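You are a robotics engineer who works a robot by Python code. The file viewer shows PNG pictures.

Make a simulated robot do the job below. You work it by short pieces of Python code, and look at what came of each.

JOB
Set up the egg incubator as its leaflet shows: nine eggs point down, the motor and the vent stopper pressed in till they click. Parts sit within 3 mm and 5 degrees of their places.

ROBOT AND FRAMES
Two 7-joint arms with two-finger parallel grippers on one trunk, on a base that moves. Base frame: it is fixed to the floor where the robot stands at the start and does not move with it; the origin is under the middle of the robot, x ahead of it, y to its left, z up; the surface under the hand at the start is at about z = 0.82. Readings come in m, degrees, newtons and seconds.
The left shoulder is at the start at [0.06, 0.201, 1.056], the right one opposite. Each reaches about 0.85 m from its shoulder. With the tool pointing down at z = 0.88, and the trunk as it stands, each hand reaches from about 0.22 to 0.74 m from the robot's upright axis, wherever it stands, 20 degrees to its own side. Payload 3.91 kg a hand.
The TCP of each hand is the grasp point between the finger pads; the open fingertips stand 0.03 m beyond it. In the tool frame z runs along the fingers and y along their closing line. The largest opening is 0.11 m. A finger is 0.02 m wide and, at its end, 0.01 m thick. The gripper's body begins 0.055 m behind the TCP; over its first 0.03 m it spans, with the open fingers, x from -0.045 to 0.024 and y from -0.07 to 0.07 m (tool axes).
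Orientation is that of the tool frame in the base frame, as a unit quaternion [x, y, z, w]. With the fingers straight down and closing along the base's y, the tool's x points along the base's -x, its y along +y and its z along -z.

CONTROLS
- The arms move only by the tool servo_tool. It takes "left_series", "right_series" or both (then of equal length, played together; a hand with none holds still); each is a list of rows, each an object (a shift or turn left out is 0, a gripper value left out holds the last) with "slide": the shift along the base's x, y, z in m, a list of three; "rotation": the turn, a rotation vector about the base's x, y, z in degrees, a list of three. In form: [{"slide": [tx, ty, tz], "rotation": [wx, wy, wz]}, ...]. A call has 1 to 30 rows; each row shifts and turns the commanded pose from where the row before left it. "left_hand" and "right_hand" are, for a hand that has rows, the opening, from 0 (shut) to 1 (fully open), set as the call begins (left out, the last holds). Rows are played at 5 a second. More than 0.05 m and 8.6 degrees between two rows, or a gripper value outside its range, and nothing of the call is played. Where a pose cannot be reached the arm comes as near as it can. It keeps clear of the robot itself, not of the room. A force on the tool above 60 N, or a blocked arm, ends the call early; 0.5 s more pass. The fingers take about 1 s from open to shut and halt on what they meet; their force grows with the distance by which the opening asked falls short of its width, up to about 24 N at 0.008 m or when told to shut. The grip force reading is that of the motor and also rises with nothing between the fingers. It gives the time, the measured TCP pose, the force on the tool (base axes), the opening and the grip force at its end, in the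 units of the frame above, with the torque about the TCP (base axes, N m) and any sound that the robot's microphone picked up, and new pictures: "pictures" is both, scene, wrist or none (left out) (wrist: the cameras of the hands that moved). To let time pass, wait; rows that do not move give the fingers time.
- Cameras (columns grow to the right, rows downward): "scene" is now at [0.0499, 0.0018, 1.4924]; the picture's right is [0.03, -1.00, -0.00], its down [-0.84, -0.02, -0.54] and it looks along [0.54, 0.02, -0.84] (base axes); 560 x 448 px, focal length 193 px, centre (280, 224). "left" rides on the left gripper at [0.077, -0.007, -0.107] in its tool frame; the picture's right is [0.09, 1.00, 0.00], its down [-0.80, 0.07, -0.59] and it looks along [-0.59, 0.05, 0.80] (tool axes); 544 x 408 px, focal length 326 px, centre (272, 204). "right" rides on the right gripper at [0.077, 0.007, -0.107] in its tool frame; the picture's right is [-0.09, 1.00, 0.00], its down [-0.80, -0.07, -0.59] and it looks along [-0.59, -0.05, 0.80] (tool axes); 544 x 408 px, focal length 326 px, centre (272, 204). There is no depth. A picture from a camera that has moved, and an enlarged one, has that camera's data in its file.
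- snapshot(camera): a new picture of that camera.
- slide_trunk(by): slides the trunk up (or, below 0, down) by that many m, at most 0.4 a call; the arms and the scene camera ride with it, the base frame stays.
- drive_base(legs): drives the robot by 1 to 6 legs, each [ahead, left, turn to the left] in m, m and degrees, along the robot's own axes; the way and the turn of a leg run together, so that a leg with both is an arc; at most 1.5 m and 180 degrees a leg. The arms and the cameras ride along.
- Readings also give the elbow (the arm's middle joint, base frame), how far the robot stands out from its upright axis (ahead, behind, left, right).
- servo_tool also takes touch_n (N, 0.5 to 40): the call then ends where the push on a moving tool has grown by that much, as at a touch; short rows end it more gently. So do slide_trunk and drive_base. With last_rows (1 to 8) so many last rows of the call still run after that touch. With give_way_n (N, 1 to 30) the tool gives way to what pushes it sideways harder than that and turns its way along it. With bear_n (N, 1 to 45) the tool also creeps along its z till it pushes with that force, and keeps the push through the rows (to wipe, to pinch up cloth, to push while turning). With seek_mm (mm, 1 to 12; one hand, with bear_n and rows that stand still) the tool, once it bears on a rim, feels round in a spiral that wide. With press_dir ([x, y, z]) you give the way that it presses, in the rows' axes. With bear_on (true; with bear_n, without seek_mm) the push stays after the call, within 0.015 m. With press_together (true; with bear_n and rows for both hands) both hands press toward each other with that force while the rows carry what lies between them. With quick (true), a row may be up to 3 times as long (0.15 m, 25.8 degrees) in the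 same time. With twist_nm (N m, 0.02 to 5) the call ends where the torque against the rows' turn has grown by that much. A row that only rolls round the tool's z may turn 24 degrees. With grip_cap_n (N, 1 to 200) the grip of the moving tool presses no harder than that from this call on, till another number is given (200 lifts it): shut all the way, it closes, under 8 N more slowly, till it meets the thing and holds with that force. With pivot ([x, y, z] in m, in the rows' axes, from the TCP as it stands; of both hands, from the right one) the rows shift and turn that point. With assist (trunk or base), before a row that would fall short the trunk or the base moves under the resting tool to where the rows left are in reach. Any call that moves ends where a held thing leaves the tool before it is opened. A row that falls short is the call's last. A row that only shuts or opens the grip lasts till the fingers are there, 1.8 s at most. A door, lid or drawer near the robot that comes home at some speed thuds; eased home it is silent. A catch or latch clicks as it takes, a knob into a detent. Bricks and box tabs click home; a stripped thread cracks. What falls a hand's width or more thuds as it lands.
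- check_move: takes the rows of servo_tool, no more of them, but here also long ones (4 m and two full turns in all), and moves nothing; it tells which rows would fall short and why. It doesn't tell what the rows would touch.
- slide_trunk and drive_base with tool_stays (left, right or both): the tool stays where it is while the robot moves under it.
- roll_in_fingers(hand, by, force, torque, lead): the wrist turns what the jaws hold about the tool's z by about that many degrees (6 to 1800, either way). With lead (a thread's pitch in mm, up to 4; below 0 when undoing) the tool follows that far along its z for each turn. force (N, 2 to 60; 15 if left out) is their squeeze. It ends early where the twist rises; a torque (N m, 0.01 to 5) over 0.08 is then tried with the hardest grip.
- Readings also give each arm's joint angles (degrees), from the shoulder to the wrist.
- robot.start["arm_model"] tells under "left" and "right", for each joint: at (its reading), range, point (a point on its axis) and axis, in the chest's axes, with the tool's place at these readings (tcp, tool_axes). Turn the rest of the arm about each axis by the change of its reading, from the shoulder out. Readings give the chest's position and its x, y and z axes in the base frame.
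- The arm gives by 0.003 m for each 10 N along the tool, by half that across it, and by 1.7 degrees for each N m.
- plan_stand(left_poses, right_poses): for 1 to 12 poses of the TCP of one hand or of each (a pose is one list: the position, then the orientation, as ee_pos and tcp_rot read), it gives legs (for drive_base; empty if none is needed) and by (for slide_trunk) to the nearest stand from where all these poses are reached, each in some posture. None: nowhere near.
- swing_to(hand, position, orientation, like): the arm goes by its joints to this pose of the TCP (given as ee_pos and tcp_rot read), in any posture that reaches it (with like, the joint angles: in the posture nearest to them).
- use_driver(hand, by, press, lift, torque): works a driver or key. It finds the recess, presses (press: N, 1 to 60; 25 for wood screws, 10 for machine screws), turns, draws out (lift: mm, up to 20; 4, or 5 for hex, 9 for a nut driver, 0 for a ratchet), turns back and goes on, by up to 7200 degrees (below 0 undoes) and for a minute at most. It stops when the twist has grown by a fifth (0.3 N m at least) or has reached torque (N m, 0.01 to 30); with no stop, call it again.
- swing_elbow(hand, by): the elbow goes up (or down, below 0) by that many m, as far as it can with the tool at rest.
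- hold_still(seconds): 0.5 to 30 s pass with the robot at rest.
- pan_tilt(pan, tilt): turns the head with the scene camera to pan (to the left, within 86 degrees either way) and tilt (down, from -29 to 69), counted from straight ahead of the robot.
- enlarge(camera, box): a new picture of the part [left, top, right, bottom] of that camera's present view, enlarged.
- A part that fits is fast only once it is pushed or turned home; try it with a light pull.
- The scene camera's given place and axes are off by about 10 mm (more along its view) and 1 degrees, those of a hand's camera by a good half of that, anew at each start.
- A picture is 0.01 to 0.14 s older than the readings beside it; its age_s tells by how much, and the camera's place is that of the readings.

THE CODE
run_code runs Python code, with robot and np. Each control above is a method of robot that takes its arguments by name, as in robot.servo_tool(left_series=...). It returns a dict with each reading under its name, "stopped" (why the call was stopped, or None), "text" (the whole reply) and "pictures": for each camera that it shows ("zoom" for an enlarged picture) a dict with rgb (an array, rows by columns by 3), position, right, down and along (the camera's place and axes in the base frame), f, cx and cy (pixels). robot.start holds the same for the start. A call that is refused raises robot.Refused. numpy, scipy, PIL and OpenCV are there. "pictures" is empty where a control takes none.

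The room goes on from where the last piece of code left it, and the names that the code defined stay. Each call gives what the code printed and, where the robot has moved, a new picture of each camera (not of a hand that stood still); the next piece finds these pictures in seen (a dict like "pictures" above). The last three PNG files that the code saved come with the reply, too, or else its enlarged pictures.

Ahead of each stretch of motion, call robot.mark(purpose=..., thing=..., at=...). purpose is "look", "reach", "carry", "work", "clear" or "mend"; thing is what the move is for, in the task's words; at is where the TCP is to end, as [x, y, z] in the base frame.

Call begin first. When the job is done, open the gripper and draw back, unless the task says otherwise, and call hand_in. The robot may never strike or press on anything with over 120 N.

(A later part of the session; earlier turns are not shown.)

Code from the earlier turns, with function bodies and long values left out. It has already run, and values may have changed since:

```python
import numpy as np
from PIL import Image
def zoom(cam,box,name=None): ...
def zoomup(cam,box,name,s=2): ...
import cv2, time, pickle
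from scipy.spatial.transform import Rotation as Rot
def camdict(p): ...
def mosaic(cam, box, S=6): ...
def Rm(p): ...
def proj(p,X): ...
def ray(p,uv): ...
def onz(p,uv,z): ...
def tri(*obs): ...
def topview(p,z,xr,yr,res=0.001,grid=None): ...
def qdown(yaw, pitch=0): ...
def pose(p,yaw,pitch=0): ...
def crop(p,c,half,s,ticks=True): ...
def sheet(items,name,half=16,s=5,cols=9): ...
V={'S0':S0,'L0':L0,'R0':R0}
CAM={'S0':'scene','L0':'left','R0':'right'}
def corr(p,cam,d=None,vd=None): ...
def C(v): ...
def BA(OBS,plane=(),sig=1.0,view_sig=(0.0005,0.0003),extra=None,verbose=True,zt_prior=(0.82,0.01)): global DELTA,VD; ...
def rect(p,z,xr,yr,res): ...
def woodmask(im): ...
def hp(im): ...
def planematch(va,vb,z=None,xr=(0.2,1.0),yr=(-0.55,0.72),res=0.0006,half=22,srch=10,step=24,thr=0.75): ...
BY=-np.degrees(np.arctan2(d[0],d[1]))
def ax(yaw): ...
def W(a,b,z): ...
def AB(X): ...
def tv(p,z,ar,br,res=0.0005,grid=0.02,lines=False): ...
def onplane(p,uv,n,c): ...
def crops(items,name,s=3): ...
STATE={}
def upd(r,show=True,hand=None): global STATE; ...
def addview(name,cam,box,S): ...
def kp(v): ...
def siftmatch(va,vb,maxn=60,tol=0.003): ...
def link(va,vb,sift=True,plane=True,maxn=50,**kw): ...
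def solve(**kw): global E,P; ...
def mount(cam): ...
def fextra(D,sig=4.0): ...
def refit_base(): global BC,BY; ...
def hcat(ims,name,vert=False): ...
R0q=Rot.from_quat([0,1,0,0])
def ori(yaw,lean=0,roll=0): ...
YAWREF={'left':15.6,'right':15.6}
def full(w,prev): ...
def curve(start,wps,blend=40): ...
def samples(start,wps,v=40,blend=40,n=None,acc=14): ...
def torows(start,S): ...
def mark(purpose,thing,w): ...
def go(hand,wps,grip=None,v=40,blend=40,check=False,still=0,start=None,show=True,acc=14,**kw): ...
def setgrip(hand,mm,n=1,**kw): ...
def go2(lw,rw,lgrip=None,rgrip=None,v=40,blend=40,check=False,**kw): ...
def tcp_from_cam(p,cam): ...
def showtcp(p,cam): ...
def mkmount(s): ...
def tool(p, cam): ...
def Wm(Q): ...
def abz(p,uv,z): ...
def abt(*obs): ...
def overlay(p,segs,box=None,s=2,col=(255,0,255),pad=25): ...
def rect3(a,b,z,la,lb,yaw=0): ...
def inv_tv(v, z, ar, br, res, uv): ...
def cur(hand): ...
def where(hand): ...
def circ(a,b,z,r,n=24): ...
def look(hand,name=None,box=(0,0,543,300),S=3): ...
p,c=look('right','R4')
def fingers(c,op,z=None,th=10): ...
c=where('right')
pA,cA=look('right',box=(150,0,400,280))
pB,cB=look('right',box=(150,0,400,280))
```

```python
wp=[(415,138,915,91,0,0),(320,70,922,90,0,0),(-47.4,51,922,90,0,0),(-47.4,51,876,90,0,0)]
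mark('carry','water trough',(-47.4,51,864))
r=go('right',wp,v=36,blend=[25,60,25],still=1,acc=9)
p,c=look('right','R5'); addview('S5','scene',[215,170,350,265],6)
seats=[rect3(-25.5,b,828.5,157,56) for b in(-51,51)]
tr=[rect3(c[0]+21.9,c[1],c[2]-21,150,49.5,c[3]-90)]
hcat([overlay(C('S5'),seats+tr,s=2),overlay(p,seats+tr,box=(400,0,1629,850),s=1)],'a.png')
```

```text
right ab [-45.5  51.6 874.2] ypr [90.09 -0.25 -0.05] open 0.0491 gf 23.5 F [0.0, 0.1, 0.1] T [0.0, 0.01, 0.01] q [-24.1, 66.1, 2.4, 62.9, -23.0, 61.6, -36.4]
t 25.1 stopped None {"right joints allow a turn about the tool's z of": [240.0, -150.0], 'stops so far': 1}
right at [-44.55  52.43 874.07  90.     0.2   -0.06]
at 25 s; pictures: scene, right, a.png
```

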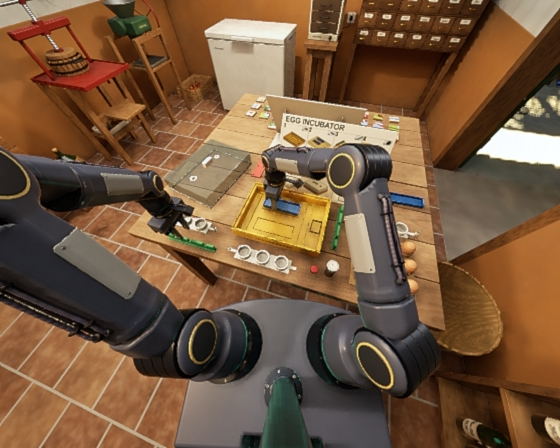

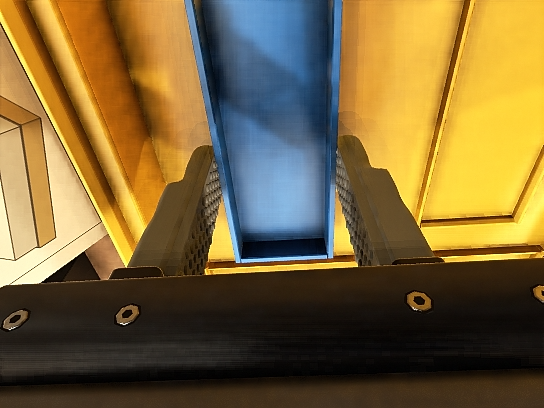

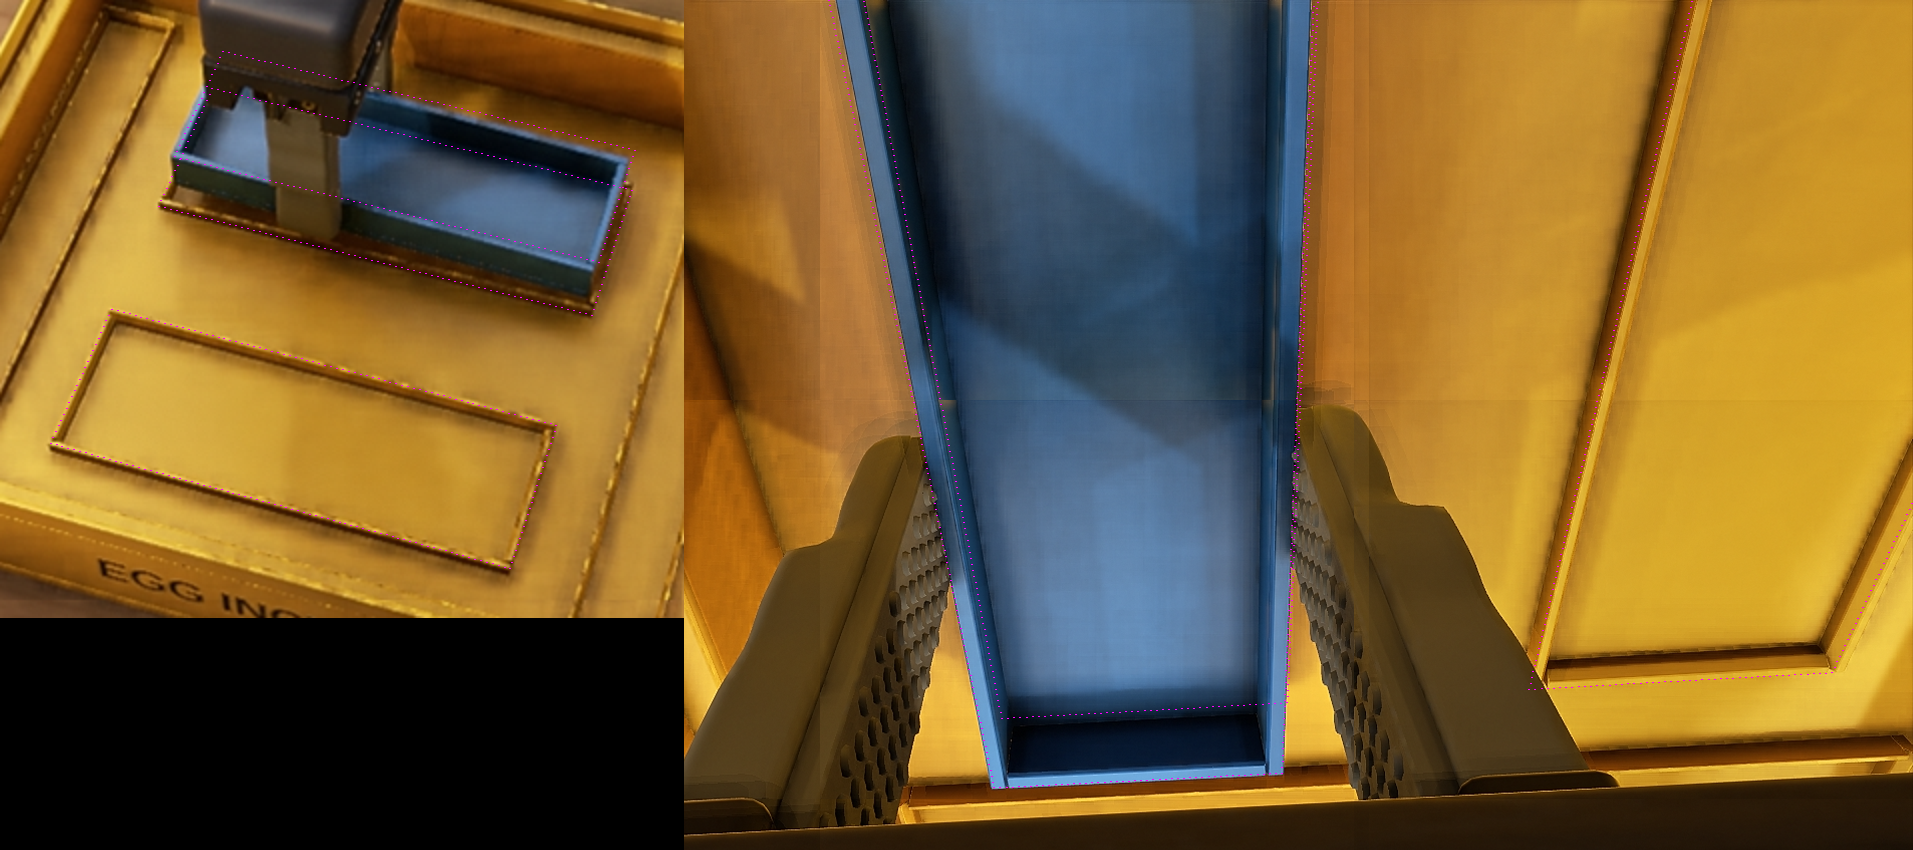

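```python
def strip(p,z,axis,c,half,span,res=0.05,h=50):
    # rectified strip across an edge, averaged along it; axis 'a': profile runs along a
    t=np.arange(c-half,c+half,res)+res/2; s=np.linspace(span[0],span[1],60)
    T,S=np.meshgrid(t,s); Q=np.stack([T.ravel(),S.ravel(),np.full(T.size,z)],1) if axis=='a' else np.stack([S.ravel(),T.ravel(),np.full(T.size,z)],1)
    uv=proj(p,Wm(Q)).astype(np.float32)-0.5
    im=cv2.remap(p['rgb'],uv[:,0].reshape(T.shape),uv[:,1].reshape(T.shape),cv2.INTER_CUBIC).astype(float).mean(0)
    return t,im
def edges(p,z,axis,c,half,span,n=4):
    t,im=strip(p,z,axis,c,half,span); g=np.gradient(cv2.GaussianBlur(im.mean(1)[None],(0,0),2)[0],t)
    a=np.abs(g); i=[k for k in range(1,len(t)-1) if a[k]>a[k-1] and a[k]>=a[k+1] and a[k]>0.18*a.max()]
    i=sorted(sorted(i,key=lambda k:-a[k])[:n]); return [(round(float(t[k]),1),int(g[k])) for k in i]
for v in ('L0','L1','R5'):
    print(v,(AB(C(v)['position'])*1e3).round(0))
    for b in (-78,-24,24,78):
        if v=='R5' and b>0: continue
        print('  b',b,edges(C(v),828.5,'b',b,7,(-98,-80) if v=='R5' and b<-50 else (-70,-20)))
    for a in (-103,52):
        if v=='R5' and a>0: continue
        print('  a',a,edges(C(v),828.5,'a',a,7,(-70,-35)))
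```

```text
L0 [  60. -235. 1246.]
  b -78 [(-81.6, -70), (-79.9, 170), (-78.5, -55), (-77.6, 31)]
  b -24 [(-27.7, -83), (-26.5, 71), (-23.9, 68), (-22.7, -21)]
  b 24 [(21.8, -66), (24.6, 130), (25.8, -29)]
  b 78 [(75.6, -79), (77.4, 61), (80.5, 38), (81.9, -20)]
  a -103 [(-103.3, -106), (-101.1, -75), (-100.2, 111), (-98.8, 35)]
  a 52 [(50.1, -29), (51.5, 59), (52.9, -133), (55.4, 35)]
L1 [ -47. -174. 1246.]
  b -78 [(-81.1, -62), (-80.2, 183), (-78.6, -68), (-77.7, 41)]
  b -24 [(-27.4, -79), (-26.5, 73), (-24.3, 84), (-22.9, -46)]
  b 24 [(22.1, -63), (24.2, 146), (25.5, -48)]
  b 78 [(76.0, -76), (77.3, 64), (80.2, 48), (81.5, -33)]
  a -103 [(-102.8, -135), (-101.3, -45), (-100.7, 71), (-99.7, 56)]
  a 52 [(49.4, -115), (50.1, 91), (51.9, 56), (53.4, -129)]
R5 [ 26.  48. 971.]
  b -78 [(-79.5, -71), (-76.6, -85), (-76.2, -73), (-74.2, 89)]
  b -24 [(-24.9, 95), (-23.5, -160), (-21.2, 58), (-20.5, 59)]
  a -103 [(-102.8, -50), (-102.3, -115), (-99.3, -83), (-96.9, 133)]
at 25 s; pictures: none, as the robot has not moved
```

```python
r=go('right',[(c[0]-2.5,52.3,871,90,0,0),(c[0]-2.5,52.3,860,90,0,0)],v=6,blend=2,start=c,touch_n=3)
p,c=look('right'); addview('S6','scene',[215,170,350,265],6)
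seats=[rect3(-25.7,b,829,157.5,57.4) for b in(-51.7,52.5)]
tr=[rect3(-25.7,52.5,843.5,150,49.5,0)]
hcat([overlay(C('S6'),seats+tr,s=2),overlay(p,seats+tr,box=(400,0,1629,850),s=0.7)],'a.png')
```

```text
right ab [-48.8  53.  868.3] ypr [90.16 -0.25 -0.05] open 0.0491 gf 23.7 F [0.6, 0.8, -0.3] T [0.01, -0.03, 0.0] q [-24.2, 67.1, 2.3, 62.4, -23.1, 61.2, -36.3]
t 26.3 stopped stopped in row 3 (right hand): the force on the tool changed by as much as was asked; the commanded pose now lies on the row's line, as far along as the tool got {"right joints allow a turn about the tool's z of": [240.0, -150.0], 'stops so far': 1, 'stopped in row 3 (right hand)': "the force on the tool changed by as much as was asked; the commanded pose now lies on the row's line, as far along as the tool got"}
right at [-48.75  52.47 867.48  90.14   0.27  -0.17]
at 26 s; pictures: scene, right, a.png
```

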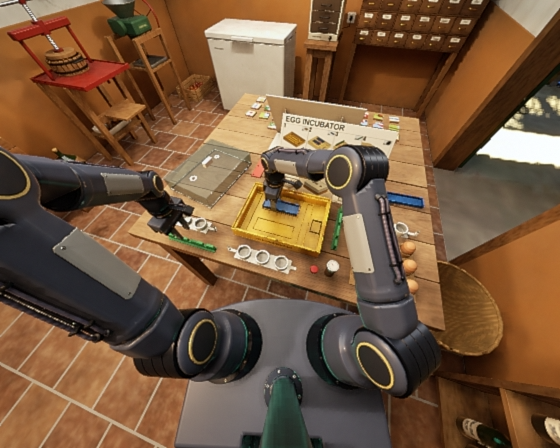

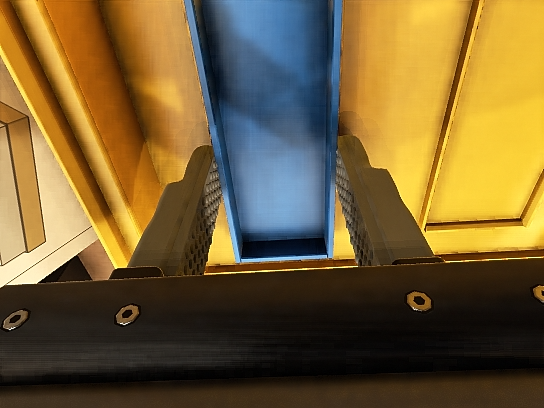

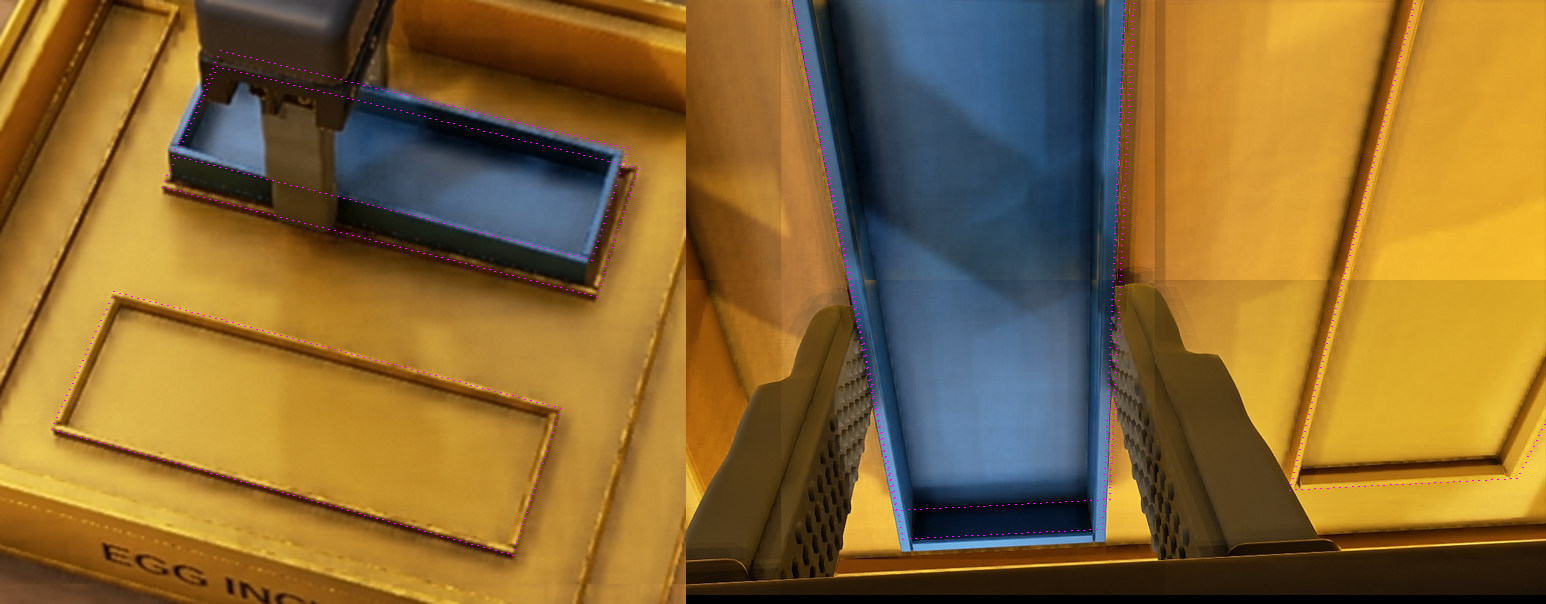

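```python
print('a',edges(p,828.5,'a',-101,7,(-70,-35)),'b',edges(p,828.5,'b',-24,7,(-70,-20)))
for v in('S5','S6'): print(v,'seat right',edges(C(v),829,'a',52,8,(35,70),6),'near',edges(C(v),829,'a',52,8,(-70,-35),6))
print('trough top right',edges(C('S6'),846,'a',47,8,(40,70),6),'left',edges(C('S6'),846,'a',-101,8,(30,50),6),'front',edges(C('S6'),846,'b',28,8,(-20,40),6))
crops([(V['S6'],(230,150,330,260)),(V['S6'],(440,200,540,310))],'a.png',7)
```

```text
a [(-103.1, -112), (-100.1, -86), (-97.6, 134), (-96.6, 84)] b [(-24.4, 92), (-23.0, -181), (-20.7, 67), (-20.0, 63)]
S5 seat right [(46.7, 26), (48.9, -44), (53.3, 29), (55.4, 9), (58.1, 8)] near [(50.2, -23), (51.5, 41), (52.7, -79), (53.9, 26)]
S6 seat right [(44.3, 26), (46.7, -55), (51.3, 43), (52.5, -31), (53.6, 34)] near [(50.2, -30), (51.5, 48), (52.7, -83), (53.9, 26)]
trough top right [(45.9, 49), (48.5, -52), (53.1, 37), (54.2, -30), (54.8, 12)] left [(-102.2, -25), (-99.7, -105), (-95.4, 21)] front [(25.2, 51), (27.1, -12)]
at 26 s; pictures: a.png
```

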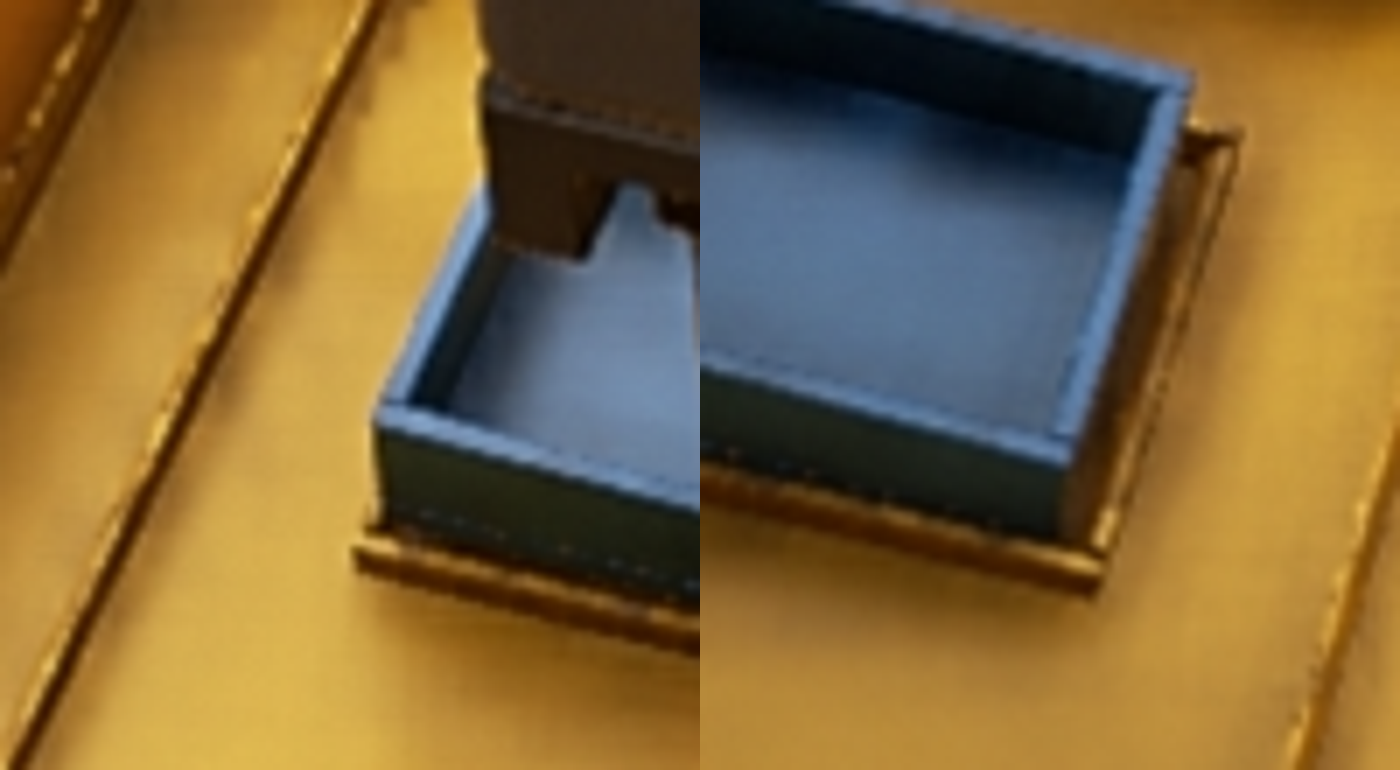

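```python
def nudge(hand,da=0,db=0,dz=0,dyaw=0,n=1,still=2,grip=None,**kw):
    ea,eb=ax(BY); d=(da*ea+db*eb+np.array([0,0,dz]))/1e3/n
    rows=[{'slide':[float(x) for x in d],'rotation':[0,0,float(dyaw/n)]}]*n+[{'slide':[0,0,0]}]*still
    if grip is not None: kw[hand+'_hand']=float(grip/110)
    return upd(robot.servo_tool(**{hand+'_series':rows},**kw),True,hand)
r=nudge('right',da=0.7,db=0.3,dz=-2.5,still=3)
c=where('right')
```

```text
right ab [-48.7  52.3 867.6] ypr [90.16  0.16 -0.02] open 0.0491 gf 23.2 F [0.6, 0.4, 2.9] T [-0.23, 0.06, 0.06] q [-24.4, 67.4, 2.2, 62.0, -23.2, 61.5, -36.2]
t 27.2 stopped None {'left_mean force': [0.27, -0.42, 0.03], 'right_mean force': [0.93, 0.44, 2.21], "right joints allow a turn about the tool's z of": [240.0, -150.0], 'stops so far': 1}
right at [-50.01  51.9  867.39  90.08  -0.02  -0.15]
at 27 s; pictures: scene
```

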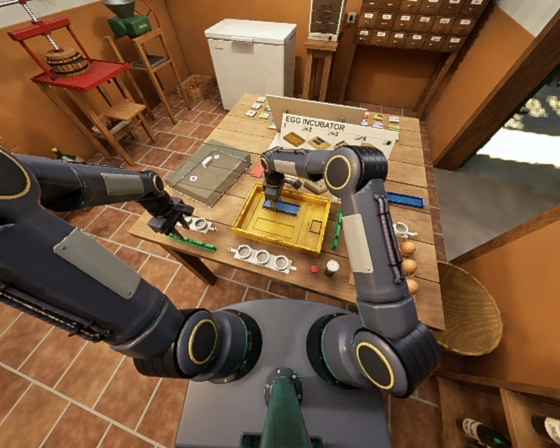

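```python
p,c=look('right')
e=edges(p,828.5,'a',-101,7,(-70,-35)); print('ridge',e,'b',edges(p,828.5,'b',-24,7,(-70,-20)))
print('trough end',edges(p,c[2]-21,'a',c[0]-53,6,(35,70)))
```

```text
right at [-50.01  51.9  867.39  90.08  -0.02  -0.15]
ridge [(-105.5, -117), (-102.5, -86), (-100.0, 129), (-99.0, 98)] b [(-25.5, 85), (-24.1, -179), (-21.7, 66), (-21.1, 64)]
trough end [(-106.0, 77), (-103.0, 73), (-100.5, -171), (-99.4, -80)]
at 27 s; pictures: 291_zoom.png, 292_zoom.png, 293_zoom.png
```

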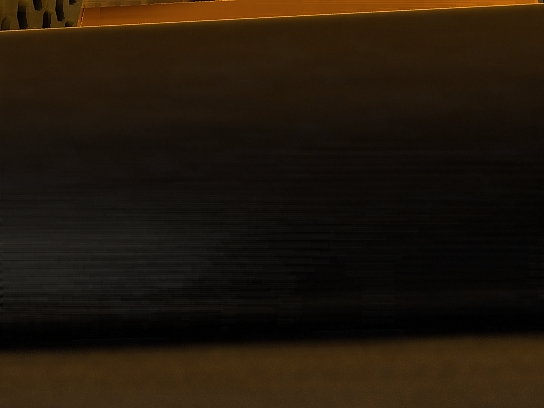

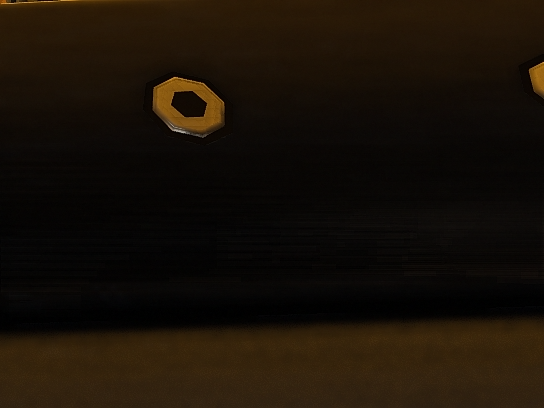

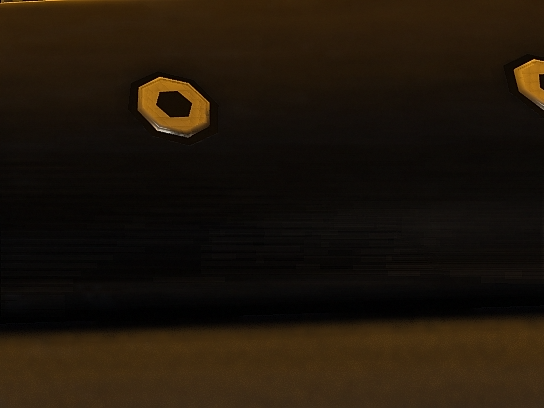

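```python
def blank(): Image.new('RGB',(8,8)).save('z.png')
def go(hand,wps,grip=None,v=40,blend=40,check=False,still=0,pre=0,start=None,show=True,acc=14,**kw):
    st=cur(hand) if start is None else np.array(start,float)
    S=samples(st,wps,v,blend,acc=acc); Z=[{'slide':[0,0,0]}]; rows=Z*pre+torows(st,S)+Z*still
    if check:
        print(len(rows),'rows:',robot.check_move(**{hand+'_series':rows[:30]})['text'][:600]); return
    if grip is not None: kw[hand+'_hand']=float(grip/110)
    for i in range(0,len(rows),30):
        r=robot.servo_tool(**{hand+'_series':rows[i:i+30]},**kw)
        if r['stopped']: break
    YAWREF[hand]=S[-1][3]; upd(r,show,hand); return r
def upd(r,show=True,hand=None):
    STATE.update({k:v for k,v in r.items() if k not in('pictures','text')})
    if show:
        for h in ([hand] if hand else ['left','right']):
            p=np.array(STATE[h+'_ee_pos']); R=Rot.from_quat(STATE[h+'_tcp_rot'])
            e=(R*R0q.inv()).as_euler('ZYX',degrees=True); ea,eb=ax(BY)
            F=np.array(r.get(h+'_mean force',STATE[h+'_wrist_force'])); T=np.array(STATE[h+'_ft_torque'])
            print(h,'ab',(AB(p)*1e3).round(1),'ypr',(e-[BY,0,0]).round(1),'open',STATE[h+'_opening'],'gf',STATE[h+'_grip_force'],'Fabz',np.array([F@ea,F@eb,F[2]]).round(1),'Tabz',np.array([T@ea,T@eb,T[2]]).round(2),'q',np.round(STATE[h+'_joint angles']).astype(int))
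        ex={k:v for k,v in r.items() if k not in robot.start and k not in('pictures','text') and not any(s in k for s in('mean force','joints allow','stops so far','stopped in'))}
        print('t',r.get('time_s'),'stopped',r.get('stopped'),ex if ex else '')
    return r
c0=np.array([-47.3,52.7,866.5,90,0,0])
mark('clear','water trough',(-47.3,52.7,915))
r=setgrip('right',64)
mark('reach','water trough',(468.5,250,852))
wp=[(-47.3,52.7,925,90,0,0),(340,70,930,91,0,0),(468.5,250,915,92.9,0,0),(468.5,250,853,92.9,0,0)]
go('right',wp,check=True,start=c0)
r=go('right',wp,start=c0,v=45,blend=[25,90,35],still=1)
p,c=look('right','R7'); addview('S7','scene',[120,100,450,320],6)
t2=rect3(468.5,250,835.3,150,49.5,2.9)
hcat([overlay(C('S7'),seats+[rect3(-25.7,52.5,843.8,150,49.5,0)],s=2),overlay(p,[t2]+fingers(c,64,835),box=(300,0,1500,850),s=0.7)],'a.png')
```

```text
right ab [-48.3  51.7 865.6] ypr [90.1  0.2  0.1] open 0.0643 gf 0.1 Fabz [-0.3  0.   1.3] Tabz [-0.01  0.02  0.03] q [-24  68   2  62 -23  61 -36]
t 28.0 stopped None 
21 rows: every row is in reach
right ab [466.4 250.  851.1] ypr [92.8  0.   0. ] open 0.0643 gf 0.0 Fabz [-0.2  0.4 -0.7] Tabz [-0.04 -0.01  0.02] q [  28   66    1   30  -20   75 -101]
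t 32.9 stopped None 
right at [466.78 248.79 852.16  92.73   0.05   0.  ]
at 33 s; pictures: scene, right, a.png
```

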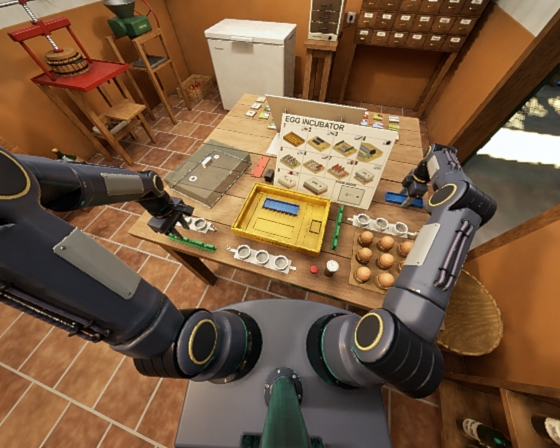

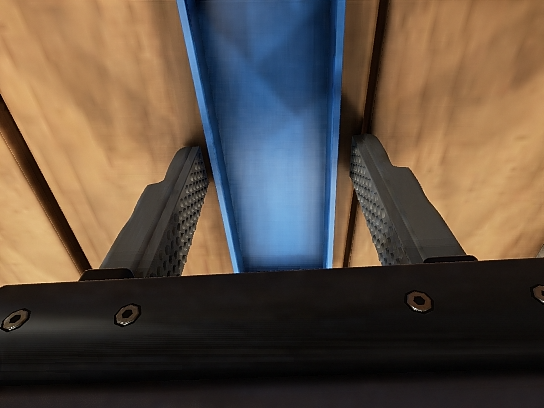

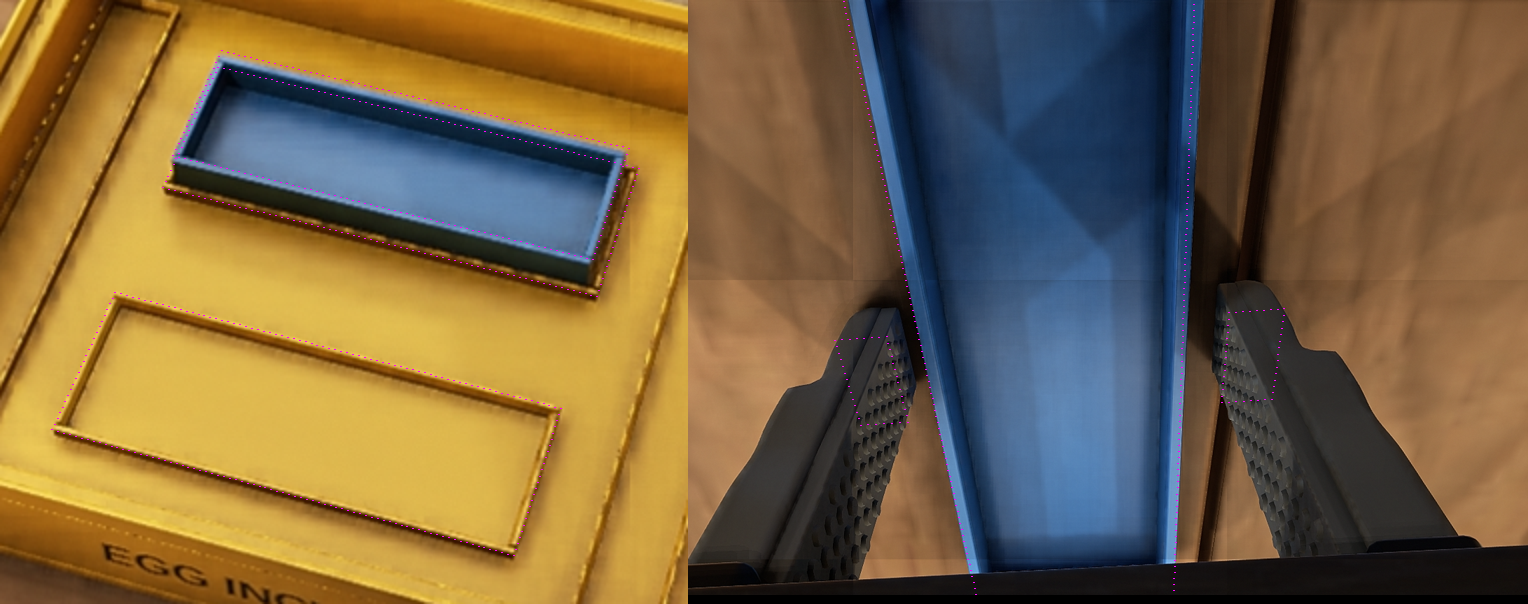

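```python
r=setgrip('right',0,n=1)
c0=np.array([466.8,249.4,851.8,92.8,0,0])
wp=[(466,245,912,92.5,0,0),(350,75,918,90,0,0),(-27.4,-51.7,918,90,0,0),(-27.4,-51.7,869,90,0,0)]
mark('carry','water trough',(-27.4,-51.7,860))
r=go('right',wp,start=c0,v=38,blend=[25,80,22],still=1,acc=9)
p,c=look('right','R8'); addview('S8','scene',[215,170,350,265],6)
tr=[rect3(c[0]+1.9,c[1],c[2]-16.5,150,49.5,c[3]-90)]
hcat([overlay(C('S8'),seats+tr,s=2),overlay(p,seats+tr,box=(0,0,1329,850),s=0.7)],'a.png')
```

```text
right ab [465.3 248.6 850.5] ypr [92.9  0.1  0.2] open 0.0493 gf 24.2 Fabz [-0.   0.2 -0.1] Tabz [-0.02  0.06  0.01] q [  28   66    1   30  -20   76 -101]
t 34.3 stopped None 
right ab [-28.3 -53.6 867.9] ypr [90.1 -0.2  0. ] open 0.0493 gf 24.1 Fabz [ 0.7 -0.   0.3] Tabz [ 0.04  0.   -0.03] q [-30  57   3  88 -26  49 -23]
t 40.0 stopped None 
right at [-27.28 -52.78 867.08  89.98   0.22   0.12]
at 40 s; pictures: scene, right, a.png
```

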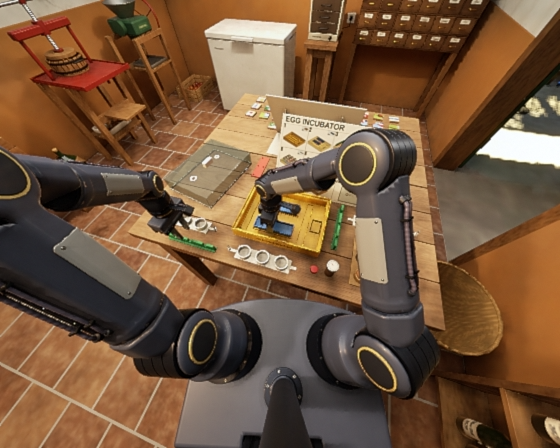

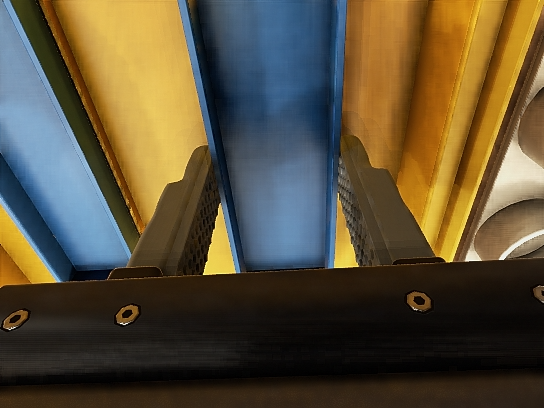

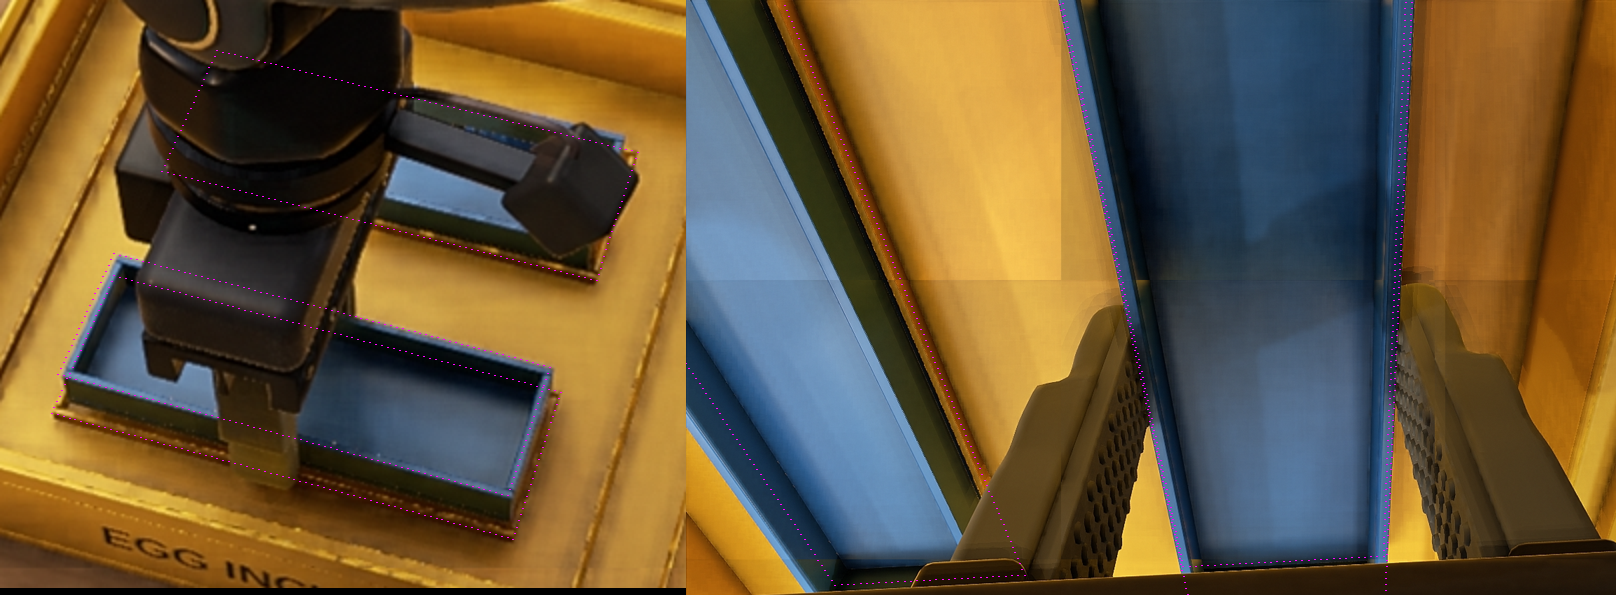

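```python
print('hand: far seat front ridge',edges(p,829,'b',24.5,7,(-30,20),6))
s=C('S8'); zt=c[2]-16.5
print('scene: trough R',edges(s,zt,'a',49,6,(-70,-35)),'L',edges(s,zt,'a',-100,6,(-70,-40)),'F',edges(s,zt,'b',-77,6,(5,40)))
print('scene empty seat: R',edges(C('S7'),829,'a',52,6,(-70,-35)),'L',edges(C('S7'),829,'a',-104,6,(-70,-35)),'F',edges(C('S7'),829,'b',-79,6,(5,40)),'B',edges(C('S7'),829,'b',-24,6,(5,40)))
print('scene now seat F',edges(s,829,'b',-79,6,(5,40)))
blank()
```

```text
hand: far seat front ridge [(24.7, 52), (26.5, -228), (27.5, -41)]
scene: trough R [(48.7, 49), (50.7, -36), (52.7, -22), (53.9, 16)] L [(-98.8, -38), (-96.4, -98)] F [(-78.0, 65), (-76.0, -16)]
scene empty seat: R [(50.2, -40), (51.5, 59), (52.7, -96), (53.9, 41)] L [(-104.3, 21), (-103.0, -88), (-101.1, -41), (-100.0, 98)] F [(-81.9, -53), (-79.6, 118), (-78.4, -33)] B [(-28.1, -64), (-26.6, 31), (-23.9, 81), (-22.4, -17)]
scene now seat F [(-79.2, 11), (-78.4, 12), (-77.3, -34), (-74.7, -12)]
at 40 s; pictures: z.png
```

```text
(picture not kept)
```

```python
def rel(hand,steps,still=0,grip=None,**kw):
    # steps: list of (da,db,dz[,dyaw]) rows in mm
    ea,eb=ax(BY); rows=[]
    for s in steps:
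        d=(s[0]*ea+s[1]*eb+np.array([0,0,s[2]]))/1e3
        rows.append({'slide':[float(x) for x in d],'rotation':[0,0,float(s[3]) if len(s)>3 else 0.0]})
    rows+=[{'slide':[0,0,0]}]*still
    if grip is not None: kw[hand+'_hand']=float(grip/110)
    return upd(robot.servo_tool(**{hand+'_series':rows},**kw),True,hand)
r=rel('right',[(-1.5,1.9,-1.5),(0,0,-3),(0,0,-2),(0,0,-2),(0,0,-1.5)],touch_n=3)
p,c=look('right'); addview('S9','scene',[215,170,350,265],6)
s=C('S9')
print('hand: far seat front ridge',edges(p,829,'b',24.5,7,(-30,20),6))
print('scene: trough R',edges(s,843.5,'a',49,6,(-70,-35)),'L',edges(s,843.5,'a',-100,6,(-70,-40)),'F',edges(s,843.5,'b',-77,6,(5,40)))
overlay(s,seats+[rect3(-25.7,-51.5,843.5,150,49.5,0)],s=2).save('a.png')
```

```text
right ab [-27.9 -51.3 863.4] ypr [90.2 -0.1  0.1] open 0.0493 gf 23.4 Fabz [ 0.3 -0.4  0.4] Tabz [0.02 0.01 0.04] q [-30  58   2  87 -26  49 -24]
t 41.3 stopped stopped in row 4 (right hand): the force on the tool changed by as much as was asked; the commanded pose now lies on the row's line, as far along as the tool got 
right at [-28.21 -50.95 862.25  90.1    0.12   0.  ]
hand: far seat front ridge [(24.5, 36), (26.3, -193), (27.2, 37)]
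scene: trough R [(47.4, 38), (49.4, -42), (51.0, -23), (53.0, 29)] L [(-100.9, -34), (-98.5, -99)] F [(-82.7, -14), (-74.4, 68), (-72.4, -18)]
at 41 s; pictures: scene, right, a.png
```

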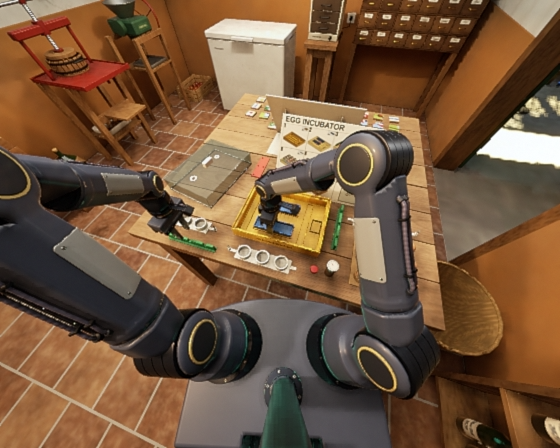

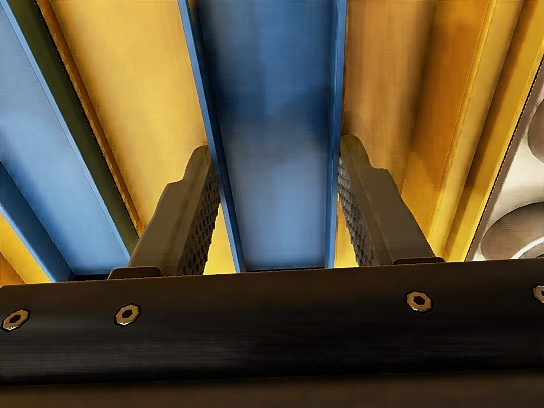

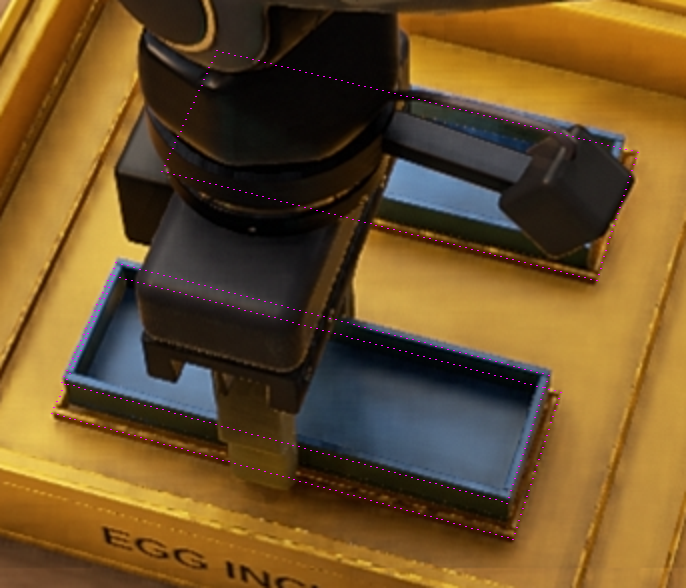

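```python
for z in (0.849,):
    ims=[tv(C(v),z,(0.19,0.24),(-0.09,0.14),0.00025,0.01) for v in('S1','S7','L0','L1','R0','R1','R3')]
hcat(ims,'a.png')
hcat([tv(C(v),0.849,(-0.42,-0.18),(-0.235,-0.18),0.0002,0.01) for v in('S0','S1','L1','L2')],'b.png',vert=True)
```

```text
at 41 s; pictures: a.png, b.png
```

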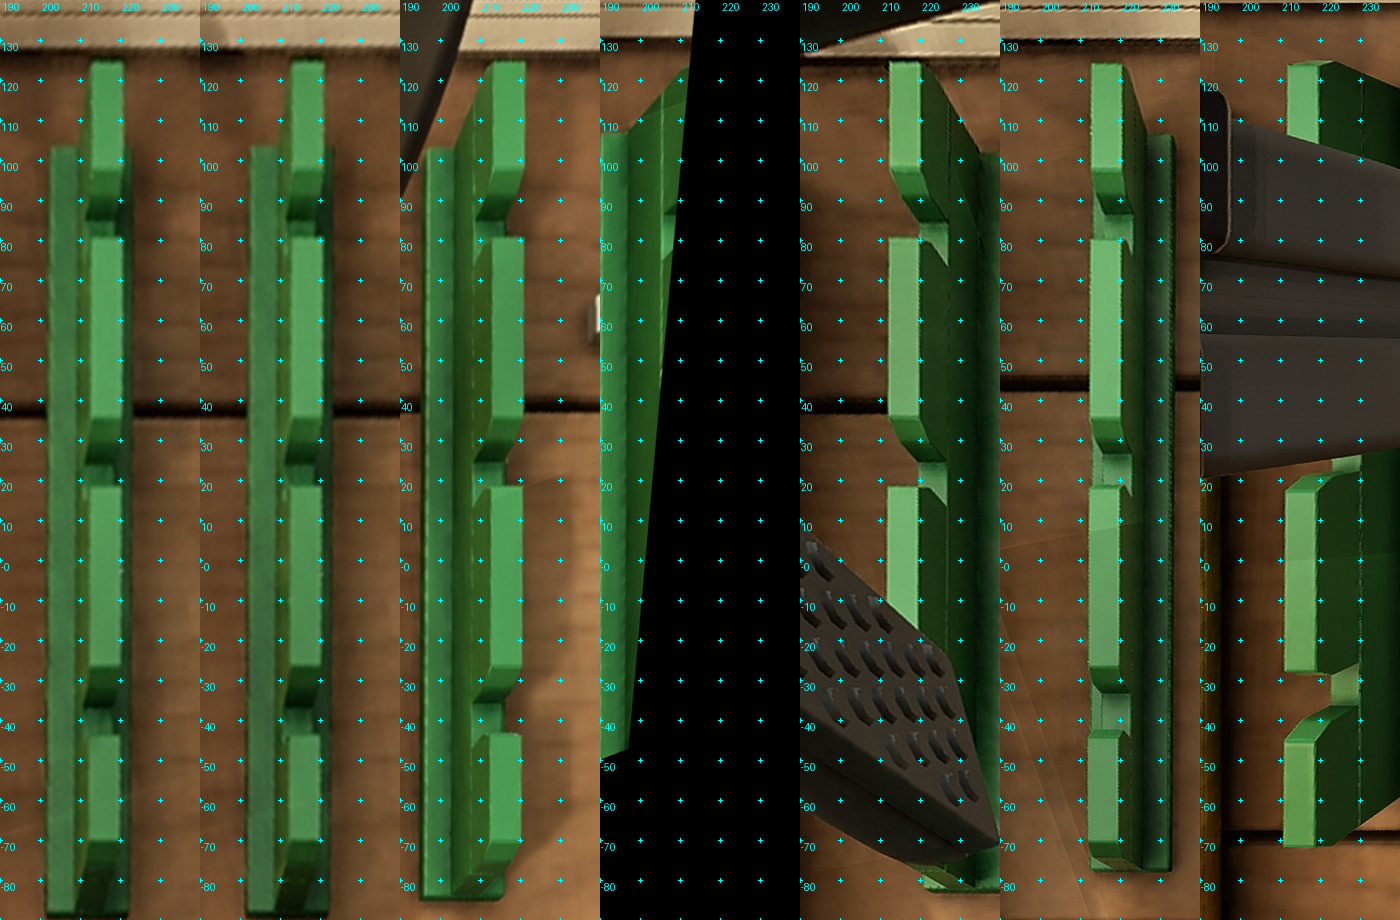

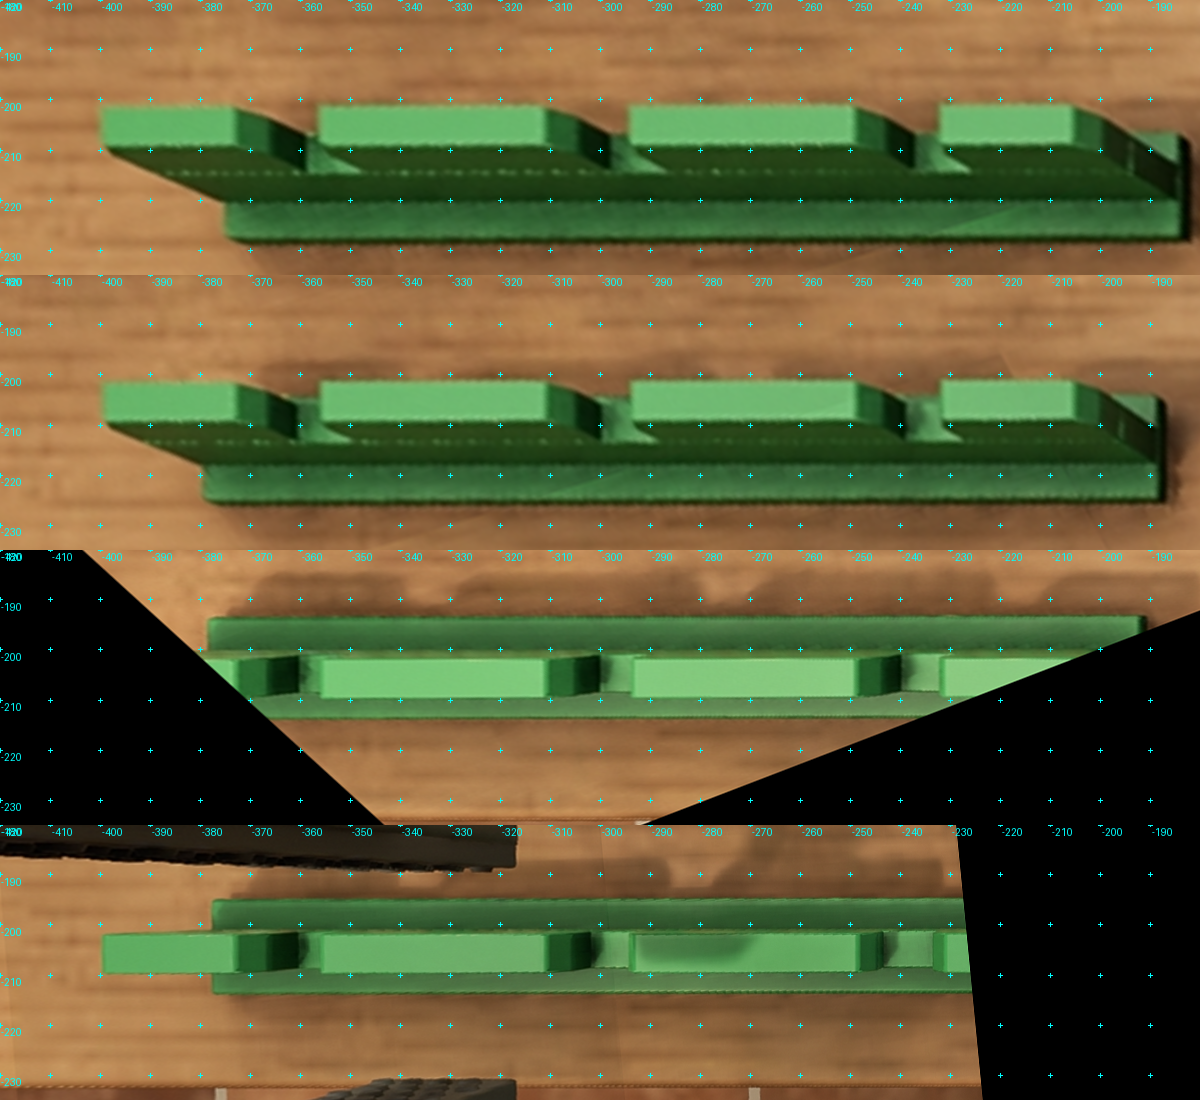

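```python
for v in('L0','L1','S7','R0','R1'):
    s=C(v); print(v,(AB(s['position'])*1e3).round(0))
    if v[0]!='R': print('   left ledge z860',edges(s,860,'a',-160,9,(-60,60),6),'\n   left seat',edges(s,829,'a',-141,18,(-60,60),8))
    print('   right seat',edges(s,829,'a',89,18,(-80,-50),8),'\n   right ledge',edges(s,860,'a',160,9,(-80,-50),6))
mark('clear','water trough',(-27.5,-51.5,915))
r=rel('right',[(0,0,-1.5)],still=2,grip=62)
c0=np.array([-27.8,-51.5,861,90.1,0,0])
mark('reach','rail',(216.3,27.3,858))
wp=[(-27.8,-51.5,915,90,0,0),(216.3,27.3,915,-0.3,0,0),(216.3,27.3,888,-0.3,0,0)]
S=samples(c0,wp,42,[22,14]); print(S.round(0))
rows=torows(c0,S)
r=upd(robot.servo_tool(right_series=rows[:3]),False)
r=upd(robot.servo_tool(right_series=rows[3:]+[{'slide':[0,0,0]}],right_hand=28/110),True,'right'); YAWREF['right']=0
p,c=look('right','R10'); addview('S10','scene',[120,100,450,320],6)
def railtop(a,b,z,yaw=0):
    t=np.radians(yaw); R=np.array([[np.cos(t),-np.sin(t)],[np.sin(t),np.cos(t)]])
    return [rect3(*(R@[0,m]+[a,b]),z,8,l,yaw) for m,l in[(-31.1,45),(31.1,45),(-84.2,26.7),(84.2,26.7)]]
hcat([overlay(C('S10'),seats+[rect3(-25.7,-51.5,843.8,150,49.5,0)],s=2),overlay(p,railtop(216.3,27.3,849.3,-0.27),box=(300,0,1400,850),s=0.7)],'a.png')
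```

```text
L0 [  60. -235. 1246.]
   left ledge z860 [(-165.6, -67), (-163.6, -14), (-162.5, 67), (-160.6, 50), (-155.8, -23), (-154.4, -57)] 
   left seat [(-152.4, -30), (-150.6, 51), (-128.6, 62), (-127.5, -160), (-125.1, 66), (-123.3, 36)]
   right seat [(75.7, 95), (76.5, -136), (79.5, 42), (100.7, -61), (101.3, 50), (102.8, 72), (103.7, -139), (106.6, 30)] 
   right ledge [(162.7, 74), (167.8, -213)]
L1 [ -47. -174. 1246.]
   left ledge z860 [(-168.8, 38), (-167.6, -90), (-164.1, -82), (-162.5, 68), (-160.6, 55), (-154.8, -73)] 
   left seat [(-151.4, 53), (-128.9, -71), (-128.0, 123), (-126.9, -196), (-125.9, 75), (-123.6, 49)]
   right seat [(74.5, -86), (76.1, 158), (77.2, -139), (77.9, 47), (100.0, -99), (101.2, 106), (103.4, 44), (104.4, -130)] 
   right ledge [(152.1, 19), (153.0, 11), (155.0, -14), (160.6, -11), (161.1, -11), (164.0, 25)]
S7 [ 123. -422. 1480.]
   left ledge z860 [(-168.7, -58), (-164.8, -59), (-162.6, 65), (-159.9, 15), (-154.5, -49)] 
   left seat [(-152.3, -21), (-150.8, 40), (-128.4, 18), (-127.3, -101), (-125.4, 63)]
   right seat [(76.3, -70), (78.3, 37), (101.1, -36), (102.4, 49), (103.3, -76), (104.8, 16)] 
   right ledge [(166.1, -158)]
R0 [ 405. -183. 1170.]
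   right seat [(74.2, -131), (77.5, -81), (81.0, 111), (83.0, 56), (100.7, 73), (101.4, -263), (106.5, 86)] 
   right ledge [(158.9, -215), (165.8, 112), (166.3, -131)]
R1 [ 297. -122. 1170.]
   right seat [(75.2, -144), (77.9, -111), (80.3, 145), (102.4, -335), (105.6, 130)] 
   right ledge [(161.9, -296), (165.6, 106), (166.1, -130)]
right ab [-28.7 -51.3 861.5] ypr [90.1  0.1  0.1] open 0.0622 gf 0.2 Fabz [ 0.2 -0.2 -0.6] Tabz [ 0.01  0.01 -0.01] q [-30  58   2  87 -26  49 -24]
t 42.0 stopped None 
[[-28. -52. 871.  90.   0.   0.]
 [-28. -51. 894.  90.   0.   0.]
 [-13. -47. 915.  84.   0.   0.]
 [  8. -40. 915.  77.   0.   0.]
 [ 28. -33. 915.  69.   0.   0.]
 [ 49. -27. 915.  62.   0.   0.]
 [ 69. -20. 915.  54.   0.   0.]
 [ 90. -13. 915.  46.   0.   0.]
 [110.  -7. 915.  39.   0.   0.]
 [131.  -0. 915.  31.   0.   0.]
 [151.   6. 915.  24.   0.   0.]
 [172.  13. 915.  16.   0.   0.]
 [192.  20. 915.   9.   0.   0.]
 [210.  25. 914.   2.   0.   0.]
 [216.  27. 896.  -0.   0.   0.]
 [216.  27. 888.  -0.   0.   0.]]
right ab [215.4  28.2 890.7] ypr [-0.2  0.   0.1] open 0.0284 gf 0.0 Fabz [-0.3  0.1 -0.5] Tabz [-0.   -0.03  0.05] q [-18  38 -22 102 -10  42  23]
t 46.1 stopped None 
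right at [213.74  28.7  889.57  -0.3    0.07   0.19]
at 46 s; pictures: scene, right, a.png
```

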